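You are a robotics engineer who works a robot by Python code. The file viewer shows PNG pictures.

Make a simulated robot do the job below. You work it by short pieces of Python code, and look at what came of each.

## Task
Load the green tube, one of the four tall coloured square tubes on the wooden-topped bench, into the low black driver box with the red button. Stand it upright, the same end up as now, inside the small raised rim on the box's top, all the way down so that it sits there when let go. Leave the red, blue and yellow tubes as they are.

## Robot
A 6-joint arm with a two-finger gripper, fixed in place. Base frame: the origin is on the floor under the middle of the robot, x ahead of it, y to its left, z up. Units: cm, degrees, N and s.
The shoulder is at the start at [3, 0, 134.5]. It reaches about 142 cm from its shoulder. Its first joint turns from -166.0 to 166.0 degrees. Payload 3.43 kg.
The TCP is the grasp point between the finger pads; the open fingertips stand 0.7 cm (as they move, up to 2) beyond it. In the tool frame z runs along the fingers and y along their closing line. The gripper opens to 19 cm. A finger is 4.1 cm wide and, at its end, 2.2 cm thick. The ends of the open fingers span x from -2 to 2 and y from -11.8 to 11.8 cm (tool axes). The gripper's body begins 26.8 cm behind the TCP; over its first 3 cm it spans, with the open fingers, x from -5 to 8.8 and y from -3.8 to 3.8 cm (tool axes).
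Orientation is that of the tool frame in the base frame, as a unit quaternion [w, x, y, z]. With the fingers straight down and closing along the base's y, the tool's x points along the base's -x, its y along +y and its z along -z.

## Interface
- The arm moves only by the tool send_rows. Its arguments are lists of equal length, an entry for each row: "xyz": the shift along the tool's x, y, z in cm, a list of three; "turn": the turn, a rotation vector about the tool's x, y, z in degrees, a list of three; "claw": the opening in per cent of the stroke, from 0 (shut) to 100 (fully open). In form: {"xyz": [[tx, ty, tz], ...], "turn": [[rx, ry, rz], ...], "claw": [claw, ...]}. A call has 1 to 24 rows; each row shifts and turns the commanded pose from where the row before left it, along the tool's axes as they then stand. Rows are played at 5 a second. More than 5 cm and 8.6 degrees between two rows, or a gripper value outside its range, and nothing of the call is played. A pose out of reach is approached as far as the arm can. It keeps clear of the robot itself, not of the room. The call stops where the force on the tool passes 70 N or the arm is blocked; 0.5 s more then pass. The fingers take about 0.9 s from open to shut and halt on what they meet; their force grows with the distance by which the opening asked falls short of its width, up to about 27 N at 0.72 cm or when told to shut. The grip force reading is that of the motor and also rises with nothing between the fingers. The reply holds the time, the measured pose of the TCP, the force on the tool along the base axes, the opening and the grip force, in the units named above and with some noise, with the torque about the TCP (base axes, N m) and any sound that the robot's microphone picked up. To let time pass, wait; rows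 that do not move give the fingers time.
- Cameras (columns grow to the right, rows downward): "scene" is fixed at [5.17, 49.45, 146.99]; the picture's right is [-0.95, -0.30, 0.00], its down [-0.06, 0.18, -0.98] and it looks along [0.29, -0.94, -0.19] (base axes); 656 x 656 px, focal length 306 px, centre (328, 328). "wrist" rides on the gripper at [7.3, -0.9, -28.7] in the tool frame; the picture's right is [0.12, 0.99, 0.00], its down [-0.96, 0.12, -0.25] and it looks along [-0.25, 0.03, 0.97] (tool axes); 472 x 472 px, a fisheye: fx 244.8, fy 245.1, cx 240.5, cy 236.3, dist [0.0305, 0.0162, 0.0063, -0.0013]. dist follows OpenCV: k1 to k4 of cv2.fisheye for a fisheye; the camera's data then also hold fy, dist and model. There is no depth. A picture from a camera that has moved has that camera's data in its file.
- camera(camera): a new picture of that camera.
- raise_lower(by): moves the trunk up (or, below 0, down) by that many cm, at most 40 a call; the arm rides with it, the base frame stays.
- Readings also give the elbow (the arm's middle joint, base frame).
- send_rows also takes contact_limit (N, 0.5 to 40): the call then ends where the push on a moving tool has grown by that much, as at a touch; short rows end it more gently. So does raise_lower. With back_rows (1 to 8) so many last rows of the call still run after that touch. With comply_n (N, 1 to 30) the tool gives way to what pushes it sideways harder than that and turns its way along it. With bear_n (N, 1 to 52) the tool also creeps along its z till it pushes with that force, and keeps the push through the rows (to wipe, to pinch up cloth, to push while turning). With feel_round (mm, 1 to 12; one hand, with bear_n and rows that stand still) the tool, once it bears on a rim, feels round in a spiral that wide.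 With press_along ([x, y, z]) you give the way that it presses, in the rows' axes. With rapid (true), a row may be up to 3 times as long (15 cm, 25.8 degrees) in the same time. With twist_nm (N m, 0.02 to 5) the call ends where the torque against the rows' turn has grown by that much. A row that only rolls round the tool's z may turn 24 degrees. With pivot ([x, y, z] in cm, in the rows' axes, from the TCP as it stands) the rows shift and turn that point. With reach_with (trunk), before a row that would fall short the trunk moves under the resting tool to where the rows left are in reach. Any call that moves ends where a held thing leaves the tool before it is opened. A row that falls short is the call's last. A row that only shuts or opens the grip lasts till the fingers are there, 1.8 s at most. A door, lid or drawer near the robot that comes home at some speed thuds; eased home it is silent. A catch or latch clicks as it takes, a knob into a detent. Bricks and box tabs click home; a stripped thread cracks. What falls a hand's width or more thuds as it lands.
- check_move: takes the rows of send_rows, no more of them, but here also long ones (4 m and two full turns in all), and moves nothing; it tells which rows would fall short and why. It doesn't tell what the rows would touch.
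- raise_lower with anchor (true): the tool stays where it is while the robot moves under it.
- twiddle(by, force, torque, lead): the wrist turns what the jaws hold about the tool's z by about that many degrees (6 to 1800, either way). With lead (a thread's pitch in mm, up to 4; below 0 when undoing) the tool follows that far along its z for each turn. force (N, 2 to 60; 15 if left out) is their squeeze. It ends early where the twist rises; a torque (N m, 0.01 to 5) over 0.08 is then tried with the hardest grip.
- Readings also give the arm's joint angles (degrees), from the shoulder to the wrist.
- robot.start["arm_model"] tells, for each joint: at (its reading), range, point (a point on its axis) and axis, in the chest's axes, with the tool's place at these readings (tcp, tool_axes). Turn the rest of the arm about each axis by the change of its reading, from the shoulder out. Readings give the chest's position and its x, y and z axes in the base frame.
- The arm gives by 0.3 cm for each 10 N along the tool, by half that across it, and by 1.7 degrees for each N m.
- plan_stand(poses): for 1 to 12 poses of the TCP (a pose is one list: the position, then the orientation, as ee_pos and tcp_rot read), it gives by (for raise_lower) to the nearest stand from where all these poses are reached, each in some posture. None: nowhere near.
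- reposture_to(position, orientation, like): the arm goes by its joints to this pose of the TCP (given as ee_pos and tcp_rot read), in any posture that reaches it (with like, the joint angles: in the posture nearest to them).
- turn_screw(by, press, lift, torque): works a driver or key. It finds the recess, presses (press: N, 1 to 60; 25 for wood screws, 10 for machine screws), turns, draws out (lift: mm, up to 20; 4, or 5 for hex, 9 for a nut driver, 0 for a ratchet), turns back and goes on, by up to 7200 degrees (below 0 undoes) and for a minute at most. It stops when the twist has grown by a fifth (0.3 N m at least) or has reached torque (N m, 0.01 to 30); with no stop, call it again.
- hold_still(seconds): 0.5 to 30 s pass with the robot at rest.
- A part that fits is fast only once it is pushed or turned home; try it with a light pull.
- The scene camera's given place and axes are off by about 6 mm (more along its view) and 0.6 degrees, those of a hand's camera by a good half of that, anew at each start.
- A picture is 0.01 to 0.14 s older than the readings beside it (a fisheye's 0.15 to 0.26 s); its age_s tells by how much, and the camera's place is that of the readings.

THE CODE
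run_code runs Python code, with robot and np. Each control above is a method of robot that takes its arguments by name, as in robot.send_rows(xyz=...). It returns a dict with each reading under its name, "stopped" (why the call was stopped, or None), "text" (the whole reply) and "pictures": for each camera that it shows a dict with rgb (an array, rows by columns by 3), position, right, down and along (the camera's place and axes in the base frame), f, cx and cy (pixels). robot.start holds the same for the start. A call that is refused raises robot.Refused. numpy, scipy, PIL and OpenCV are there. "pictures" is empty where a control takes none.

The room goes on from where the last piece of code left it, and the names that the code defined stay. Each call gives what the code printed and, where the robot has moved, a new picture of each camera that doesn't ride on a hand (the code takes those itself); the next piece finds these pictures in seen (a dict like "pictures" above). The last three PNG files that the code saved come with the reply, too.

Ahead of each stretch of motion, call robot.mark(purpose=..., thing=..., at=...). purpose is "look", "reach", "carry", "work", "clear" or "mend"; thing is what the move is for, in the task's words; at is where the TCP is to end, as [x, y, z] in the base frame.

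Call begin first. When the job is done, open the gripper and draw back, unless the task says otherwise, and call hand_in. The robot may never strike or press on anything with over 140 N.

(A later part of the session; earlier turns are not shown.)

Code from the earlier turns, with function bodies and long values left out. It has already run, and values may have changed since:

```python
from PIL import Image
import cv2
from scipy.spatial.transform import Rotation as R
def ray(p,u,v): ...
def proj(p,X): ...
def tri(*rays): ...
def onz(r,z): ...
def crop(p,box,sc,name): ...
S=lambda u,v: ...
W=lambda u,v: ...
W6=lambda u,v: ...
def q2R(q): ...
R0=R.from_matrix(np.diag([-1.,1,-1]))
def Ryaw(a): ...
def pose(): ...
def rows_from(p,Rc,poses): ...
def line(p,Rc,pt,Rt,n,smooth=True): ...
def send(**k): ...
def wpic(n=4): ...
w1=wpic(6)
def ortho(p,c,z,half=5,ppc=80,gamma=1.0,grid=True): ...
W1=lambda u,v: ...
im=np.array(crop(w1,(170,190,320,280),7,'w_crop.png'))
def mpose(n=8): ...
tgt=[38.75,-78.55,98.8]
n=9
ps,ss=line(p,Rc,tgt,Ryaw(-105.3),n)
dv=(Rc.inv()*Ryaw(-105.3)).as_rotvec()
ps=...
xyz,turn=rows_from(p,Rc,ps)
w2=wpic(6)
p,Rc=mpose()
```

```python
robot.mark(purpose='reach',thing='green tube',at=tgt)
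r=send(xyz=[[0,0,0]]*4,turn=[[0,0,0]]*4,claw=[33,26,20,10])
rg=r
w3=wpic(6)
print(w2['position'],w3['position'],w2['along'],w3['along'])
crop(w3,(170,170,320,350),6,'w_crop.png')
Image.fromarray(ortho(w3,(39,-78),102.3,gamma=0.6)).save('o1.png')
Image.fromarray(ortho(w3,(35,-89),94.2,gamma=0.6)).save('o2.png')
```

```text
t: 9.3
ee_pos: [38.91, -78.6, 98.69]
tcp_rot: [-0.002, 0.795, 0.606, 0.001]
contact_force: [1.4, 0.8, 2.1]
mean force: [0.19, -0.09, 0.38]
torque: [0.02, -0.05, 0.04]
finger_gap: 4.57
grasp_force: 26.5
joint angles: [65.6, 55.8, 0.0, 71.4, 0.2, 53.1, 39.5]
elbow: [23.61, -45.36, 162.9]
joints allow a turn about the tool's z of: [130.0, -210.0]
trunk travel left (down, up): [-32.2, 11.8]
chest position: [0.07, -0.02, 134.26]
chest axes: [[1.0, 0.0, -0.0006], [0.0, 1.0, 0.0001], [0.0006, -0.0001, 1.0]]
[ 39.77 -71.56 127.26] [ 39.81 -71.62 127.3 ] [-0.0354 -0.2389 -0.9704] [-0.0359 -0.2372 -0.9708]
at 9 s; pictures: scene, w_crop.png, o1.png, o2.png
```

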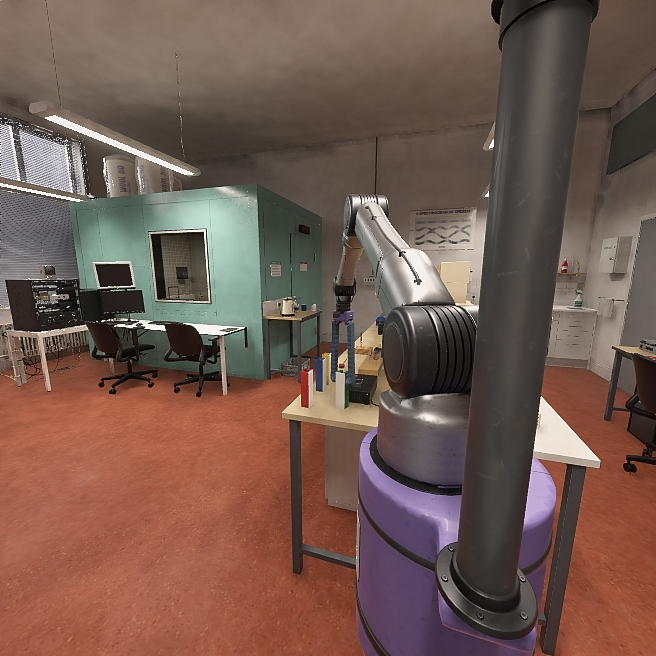

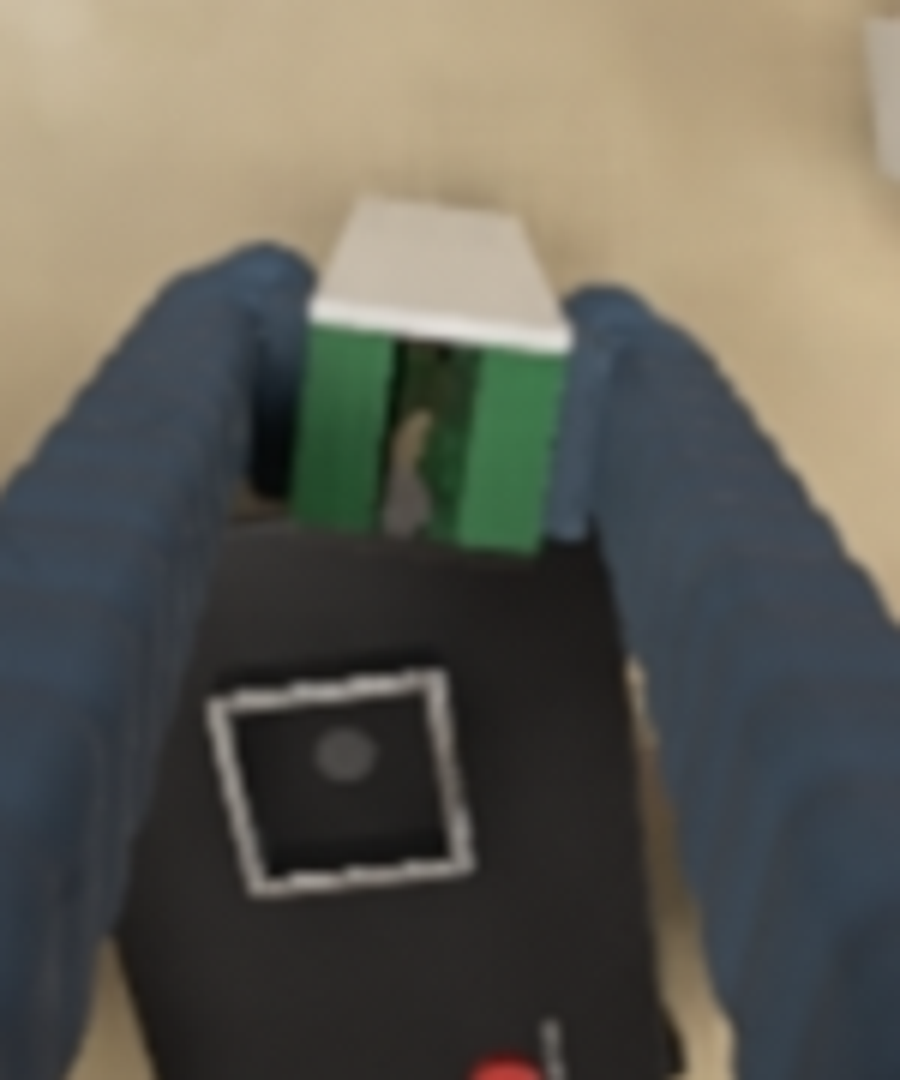

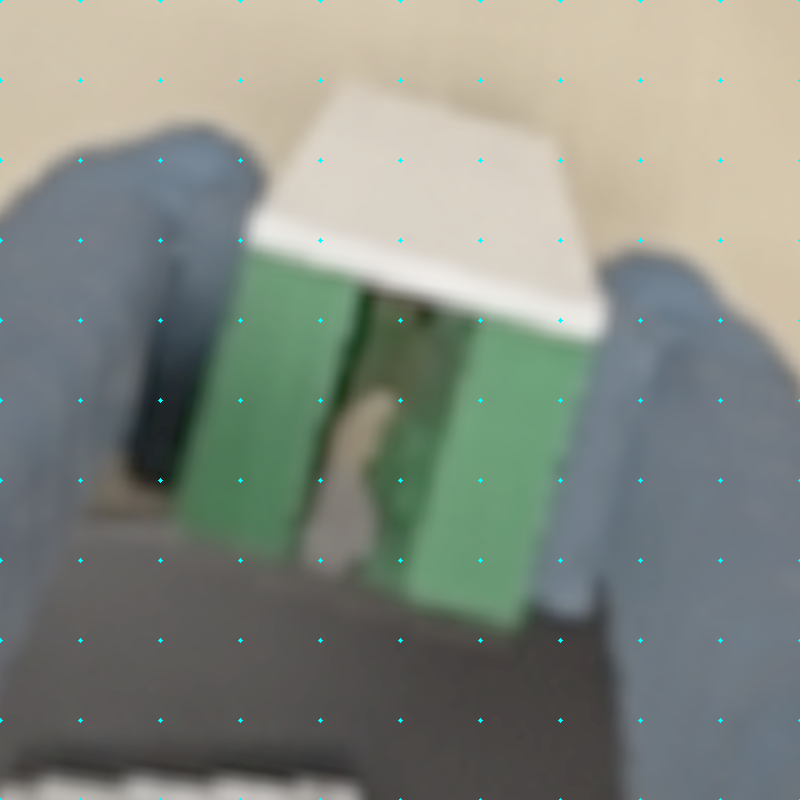

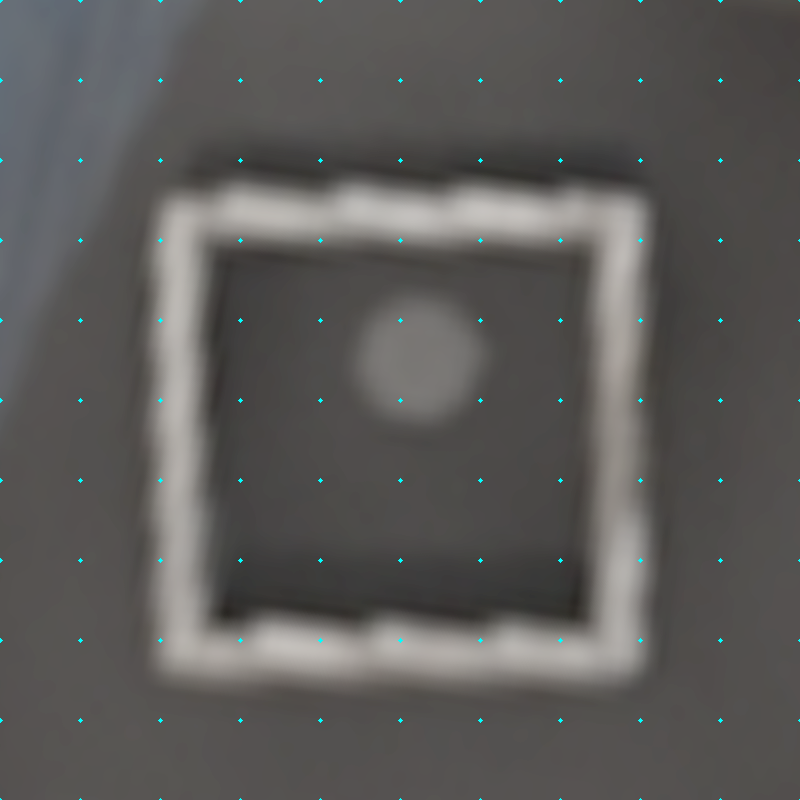

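```python
from scipy.interpolate import PchipInterpolator
p,Rc=pose()
tgt=[34.92,-89.6,109.0]
way=np.array([p,[p[0],p[1],103],[p[0],p[1],107.5],[38.3,-80.3,110.6],[36.9,-84.2,111.6],[35.4,-88.3,111.0],tgt])
d=np.r_[0,np.cumsum(np.linalg.norm(np.diff(way,axis=0),axis=1))]
f=PchipInterpolator(d,way)
n=18; Rt=Ryaw(-90.3); dv=(Rc.inv()*Rt).as_rotvec(); ps=[]
for i in range(1,n+1):
    t=i/n; s_=(3*t*t-2*t**3)*d[-1]
    a=np.clip((s_-d[2]*0.8)/(d[-2]-d[2]*0.8),0,1)
    ps.append((f(s_),Rc*R.from_rotvec(dv*a)))
xyz,turn=rows_from(p,Rc,ps)
robot.mark(purpose='carry',thing='green tube',at=tgt)
r=send(xyz=xyz,turn=turn,claw=[10]*n)
w4=wpic(6)
crop(w4,(200,170,290,280),10,'w_crop.png')
Image.fromarray(ortho(w4,(35,-89),94.2,gamma=0.6)).save('o2.png')
crop(seen['scene'],(320,330,390,415),12,'s_crop.png')
print(w4['position'])
```

```text
t: 13.3
ee_pos: [34.76, -89.59, 108.98]
tcp_rot: [0.001, 0.709, 0.705, -0.001]
contact_force: [1.1, 0.1, -2.7]
torque: [0.0, 0.01, -0.03]
finger_gap: 4.57
grasp_force: 26.6
joint angles: [70.5, 61.4, 0.0, 44.1, 0.1, 74.2, 19.8]
elbow: [20.38, -48.9, 157.88]
joints allow a turn about the tool's z of: [150.0, -190.0]
trunk travel left (down, up): [-32.2, 11.8]
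chest position: [0.07, -0.04, 134.26]
chest axes: [[1.0, 0.0, -0.0006], [0.0, 1.0, 0.0003], [0.0006, -0.0003, 1.0]]
[ 33.77 -82.23 137.5 ]
at 13 s; pictures: scene, w_crop.png, o2.png, s_crop.png
```

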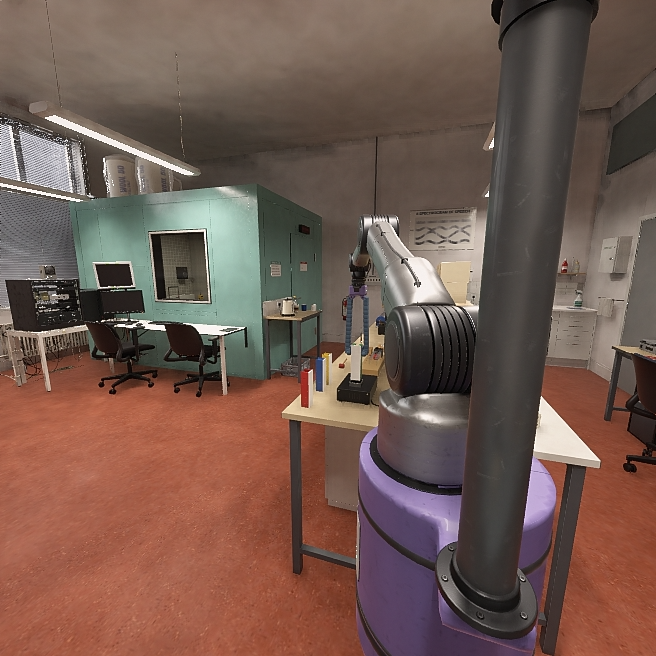

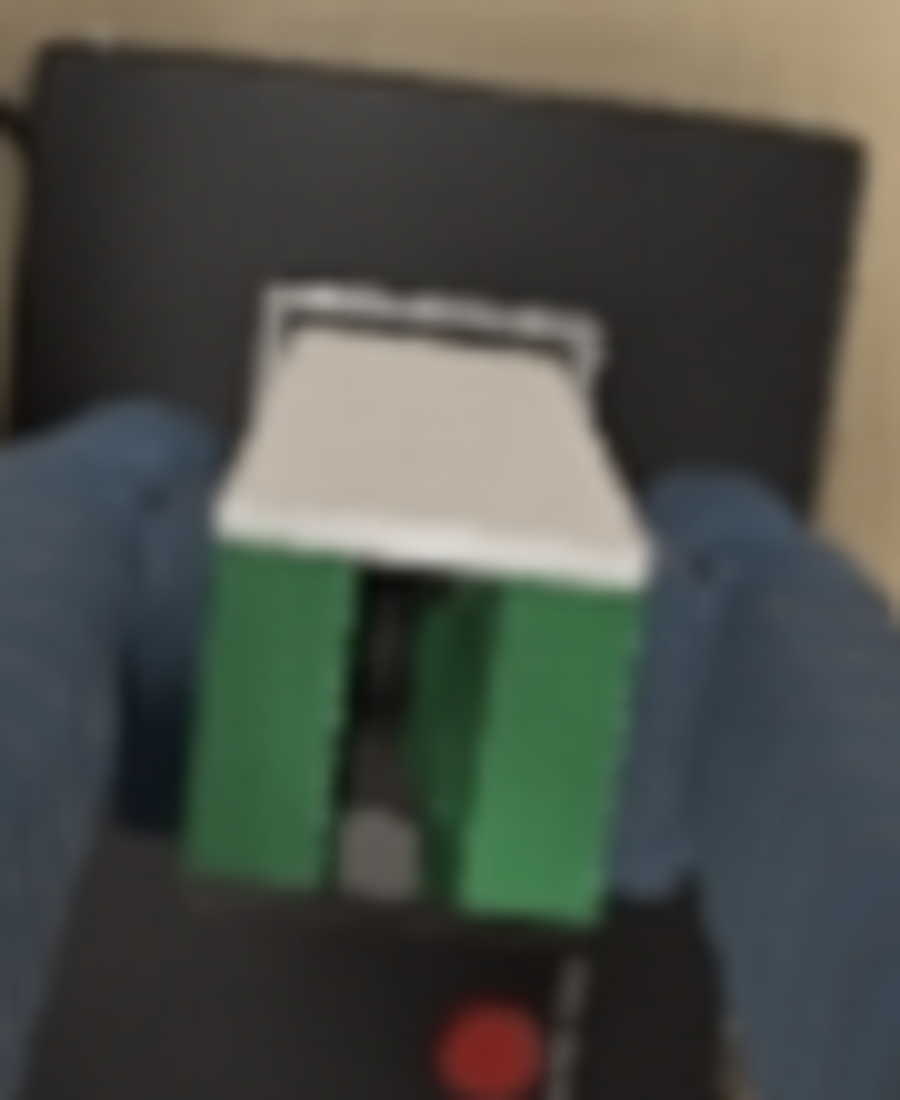

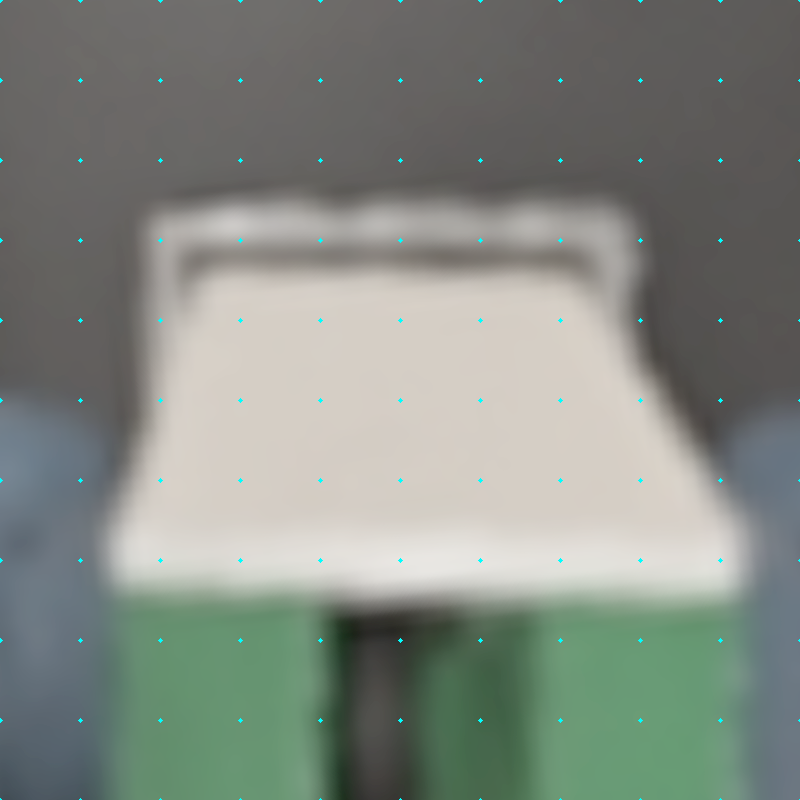

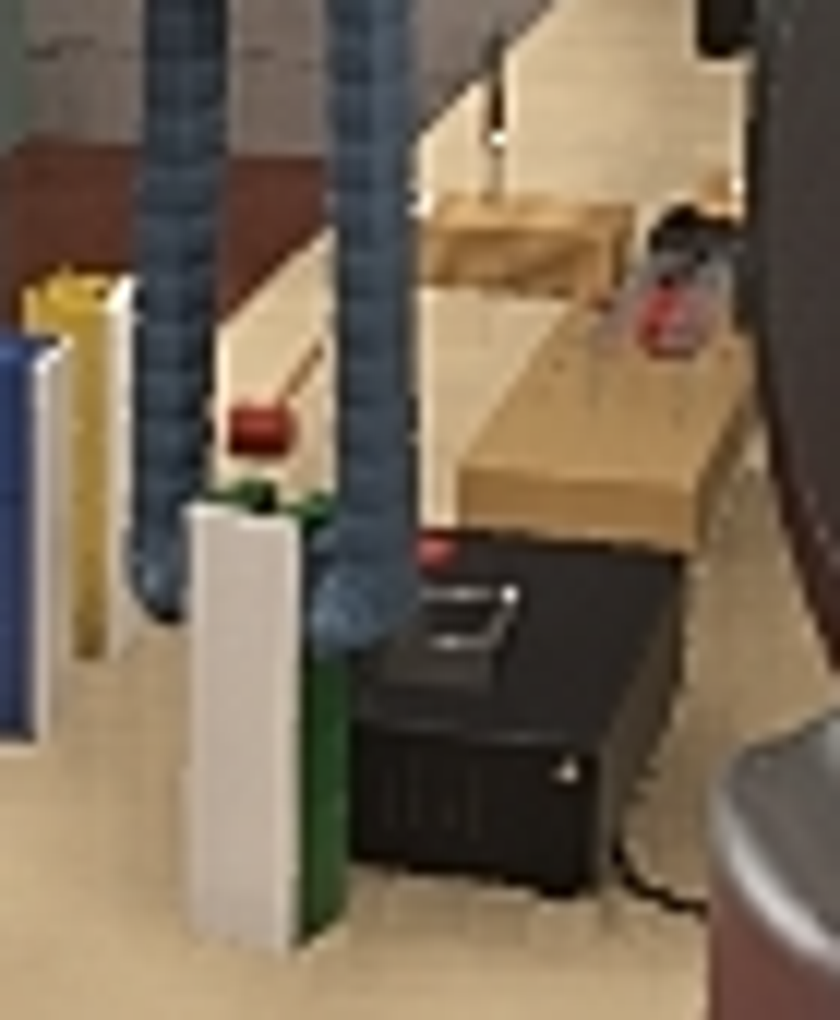

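```python
p,Rc=pose()
dz=[0.5,1.1,1.6,2.1,2.5,2.9,3.2,3.45,3.7,3.9,4.1,4.3,4.5]
ps=[(p+np.array([0.03*min(1,z),-0.08*min(1,z),-z]),Rc) for z in dz]
xyz,turn=rows_from(p,Rc,ps)
robot.mark(purpose='carry',thing='green tube',at=[34.8,-89.67,105.3])
r=send(xyz=xyz,turn=turn,claw=[10]*len(dz),contact_limit=6)
w5=wpic(6)
crop(w5,(200,170,290,280),10,'w_crop.png')
Image.fromarray(ortho(w5,(35,-89),94.2,gamma=0.6)).save('o2.png')
s5=robot.camera(camera='scene')['pictures']['scene']; s5['rgb']=(255*(s5['rgb']/255.)**0.7).astype(np.uint8)
crop(s5,(320,330,390,415),12,'s_crop.png')
```

```text
t: 15.9
ee_pos: [34.88, -89.7, 105.76]
tcp_rot: [0.002, 0.71, 0.704, -0.001]
contact_force: [-0.3, -0.3, -0.6]
torque: [0.23, 0.26, -0.02]
finger_gap: 4.57
grasp_force: 26.6
joint angles: [70.5, 62.8, 0.0, 45.5, 0.1, 71.5, 19.8]
elbow: [20.6, -49.48, 156.61]
joints allow a turn about the tool's z of: [150.0, -190.0]
trunk travel left (down, up): [-32.2, 11.8]
chest position: [0.05, -0.03, 134.26]
chest axes: [[1.0, 0.0, -0.0004], [0.0, 1.0, 0.0002], [0.0004, -0.0002, 1.0]]
stopped in row 10: the force on the tool changed by as much as was asked; the commanded pose now lies on the row's line, as far along as the tool got
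at 16 s; pictures: scene, w_crop.png, o2.png, s_crop.png
```

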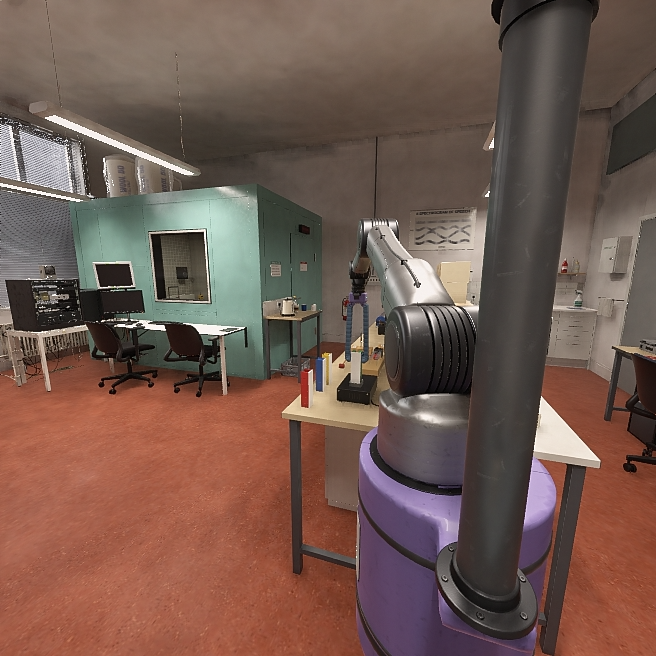

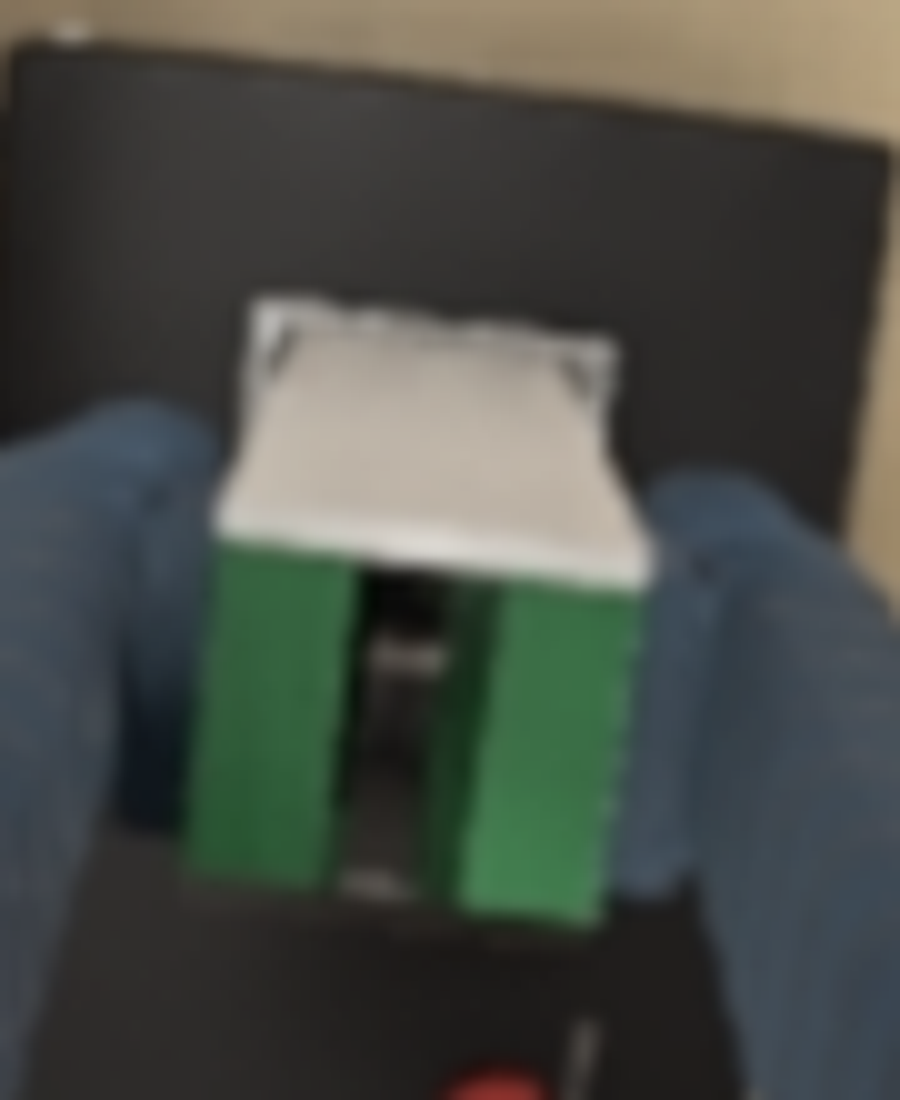

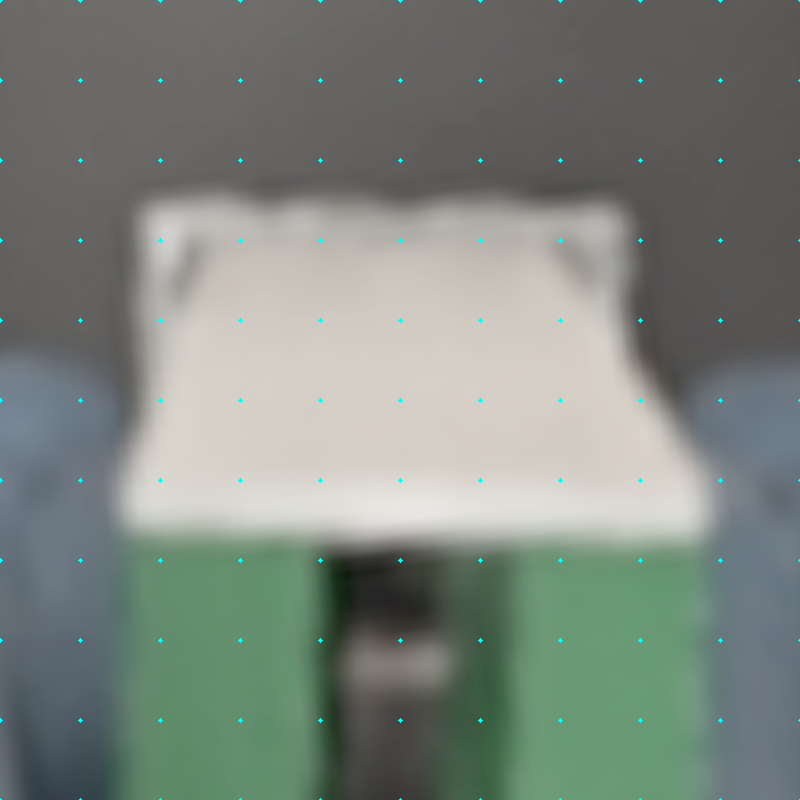

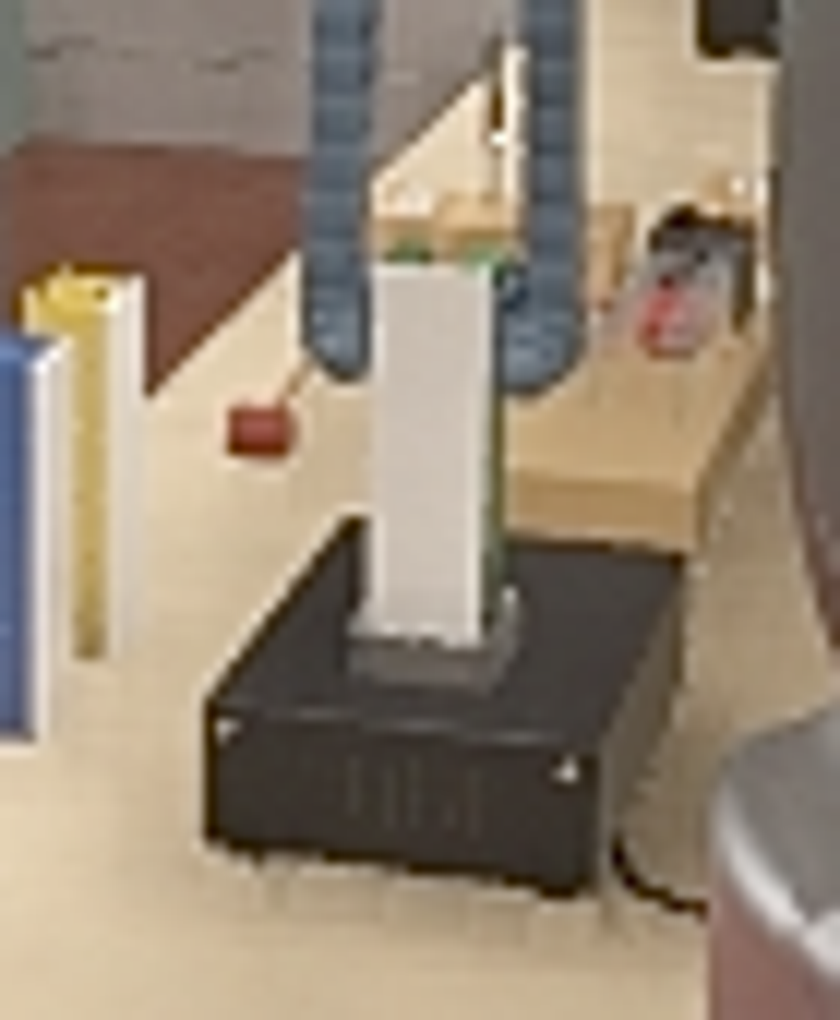

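```python
p,Rc=pose()
tgt=[float(p[0]),float(p[1]),121.0]
robot.mark(purpose='clear',thing='green tube',at=tgt)
ps,ss=line(p,Rc,tgt,Rc,9)
xyz,turn=rows_from(p,Rc,ps)
z=[[0,0,0]]*5
r=send(xyz=z+xyz,turn=z+turn,claw=[24,30,38,46,50]+[50]*9)
w6=wpic(6)
Image.fromarray(w6['rgb']).resize((944,944),Image.BICUBIC).save('w.png')
crop(w6,(200,170,290,280),10,'w_crop.png')
s6=robot.camera(camera='scene')['pictures']['scene']
crop(s6,(270,320,410,440),8,'s_crop.png')
```

```text
t: 19.8
ee_pos: [34.89, -89.72, 120.77]
tcp_rot: [0.001, 0.709, 0.706, 0.002]
contact_force: [-0.2, -0.1, -0.2]
torque: [-0.02, 0.02, -0.02]
finger_gap: 9.5
grasp_force: 0.1
joint angles: [70.5, 61.3, 0.0, 28.6, 0.2, 90.0, 19.8]
elbow: [20.59, -49.37, 158.02]
joints allow a turn about the tool's z of: [150.0, -190.0]
trunk travel left (down, up): [-32.2, 11.8]
chest position: [0.04, -0.03, 134.26]
chest axes: [[1.0, 0.0, -0.0004], [0.0, 1.0, 0.0002], [0.0004, -0.0002, 1.0]]
at 20 s; pictures: scene, w.png, w_crop.png, s_crop.png
```

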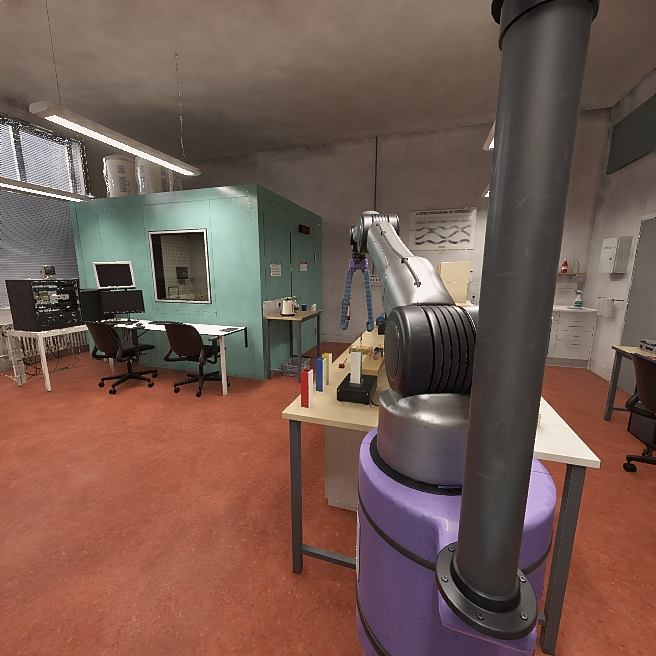

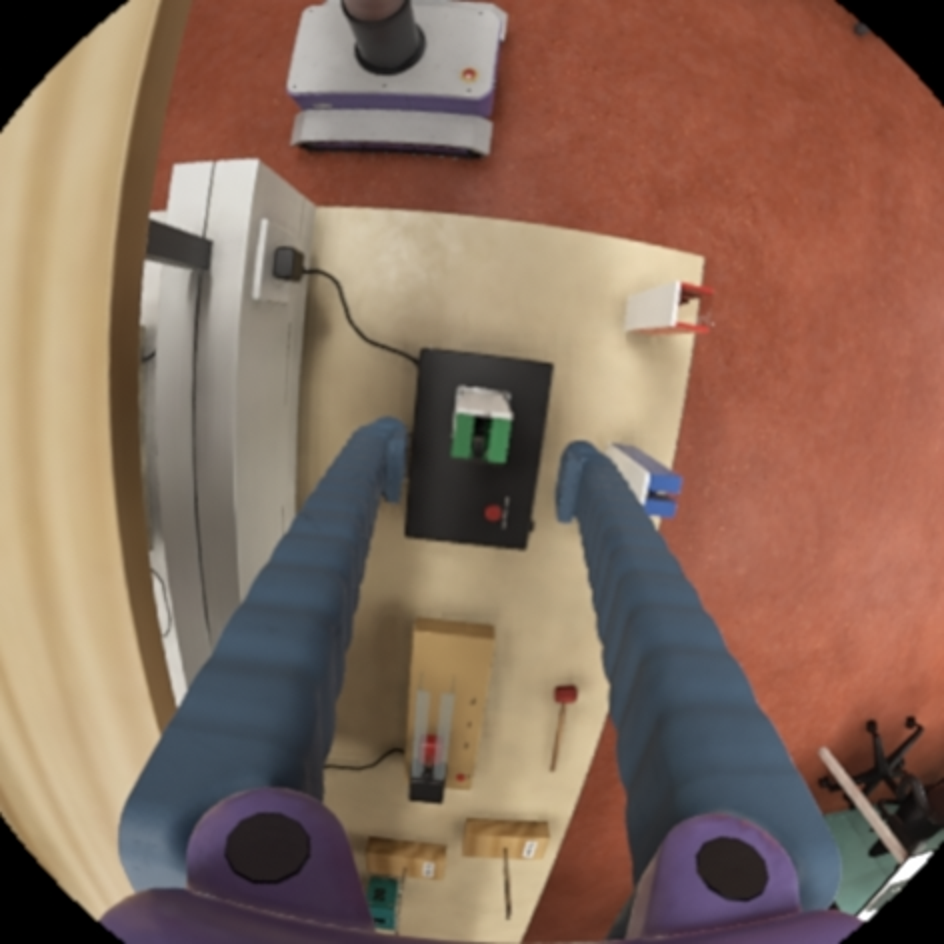

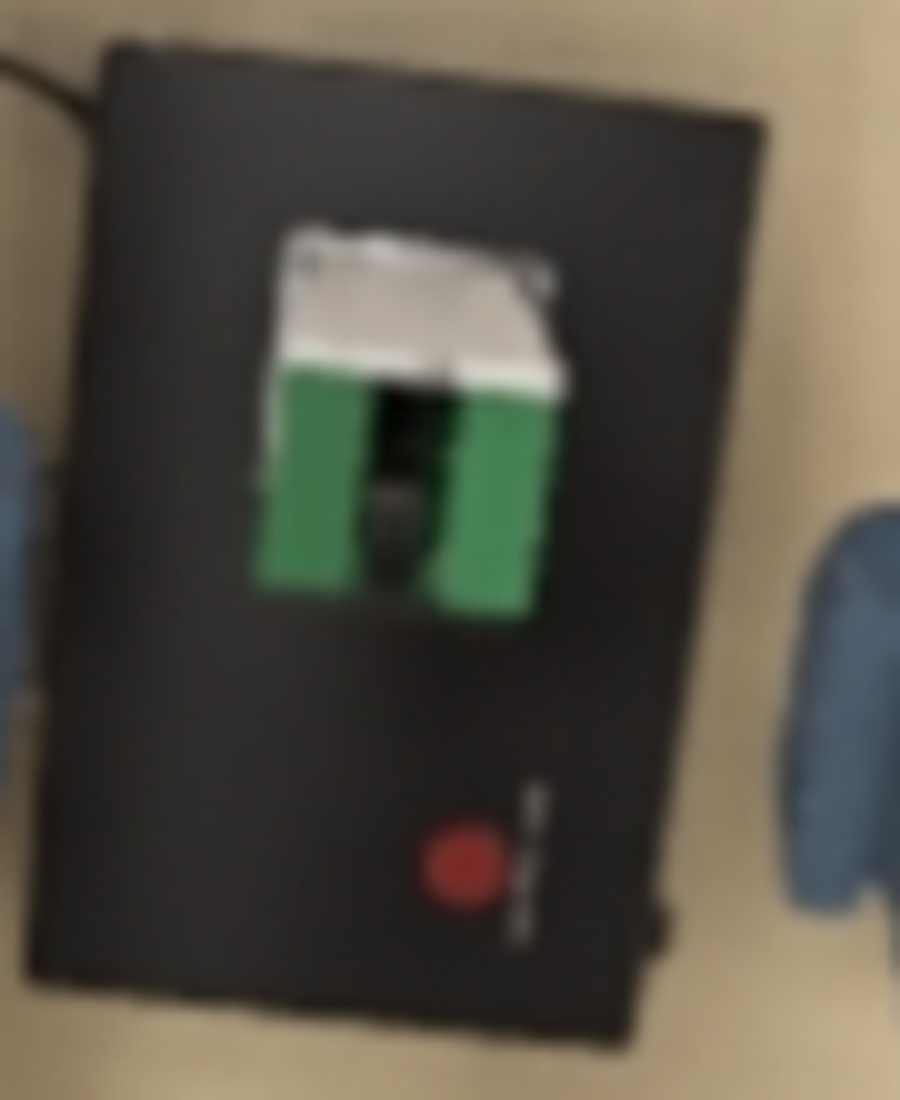

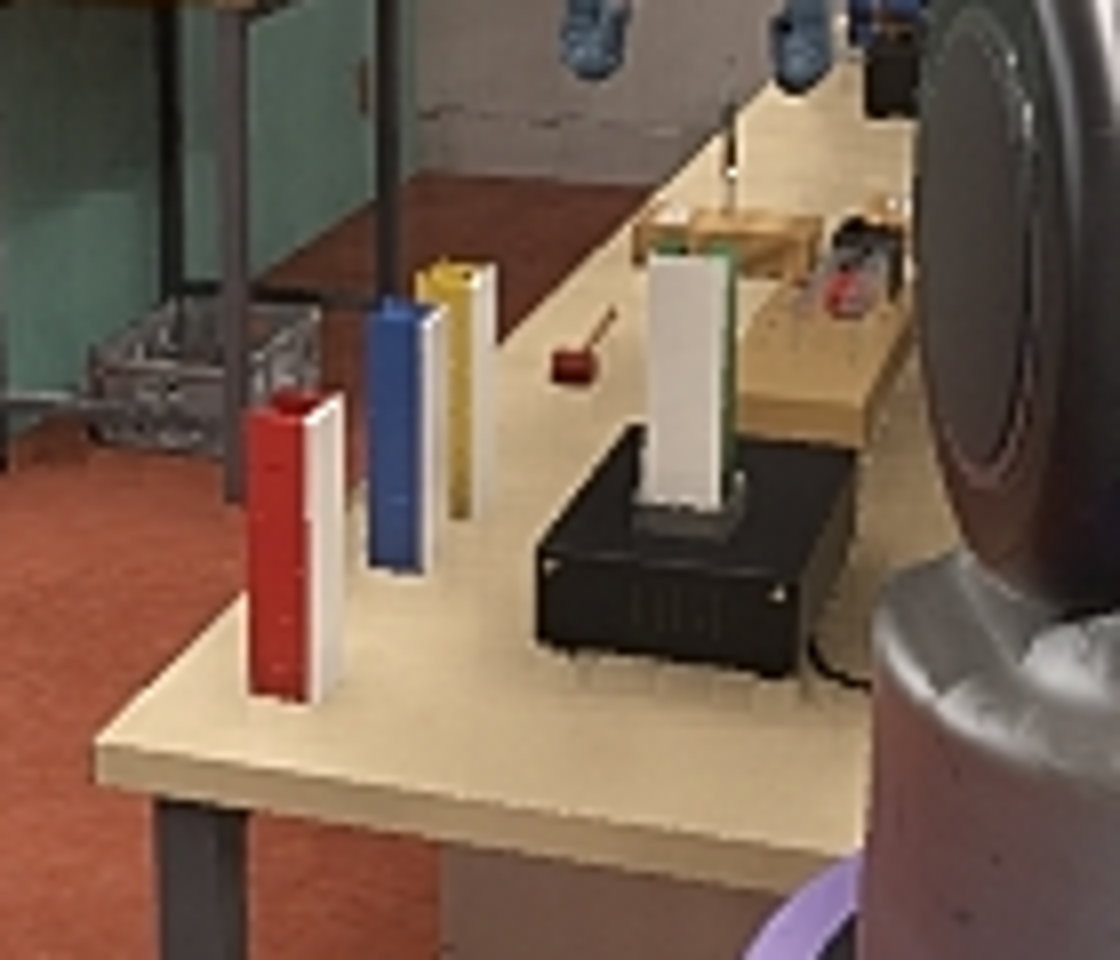

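Request:
hand_in()

```text
Handed in.
```

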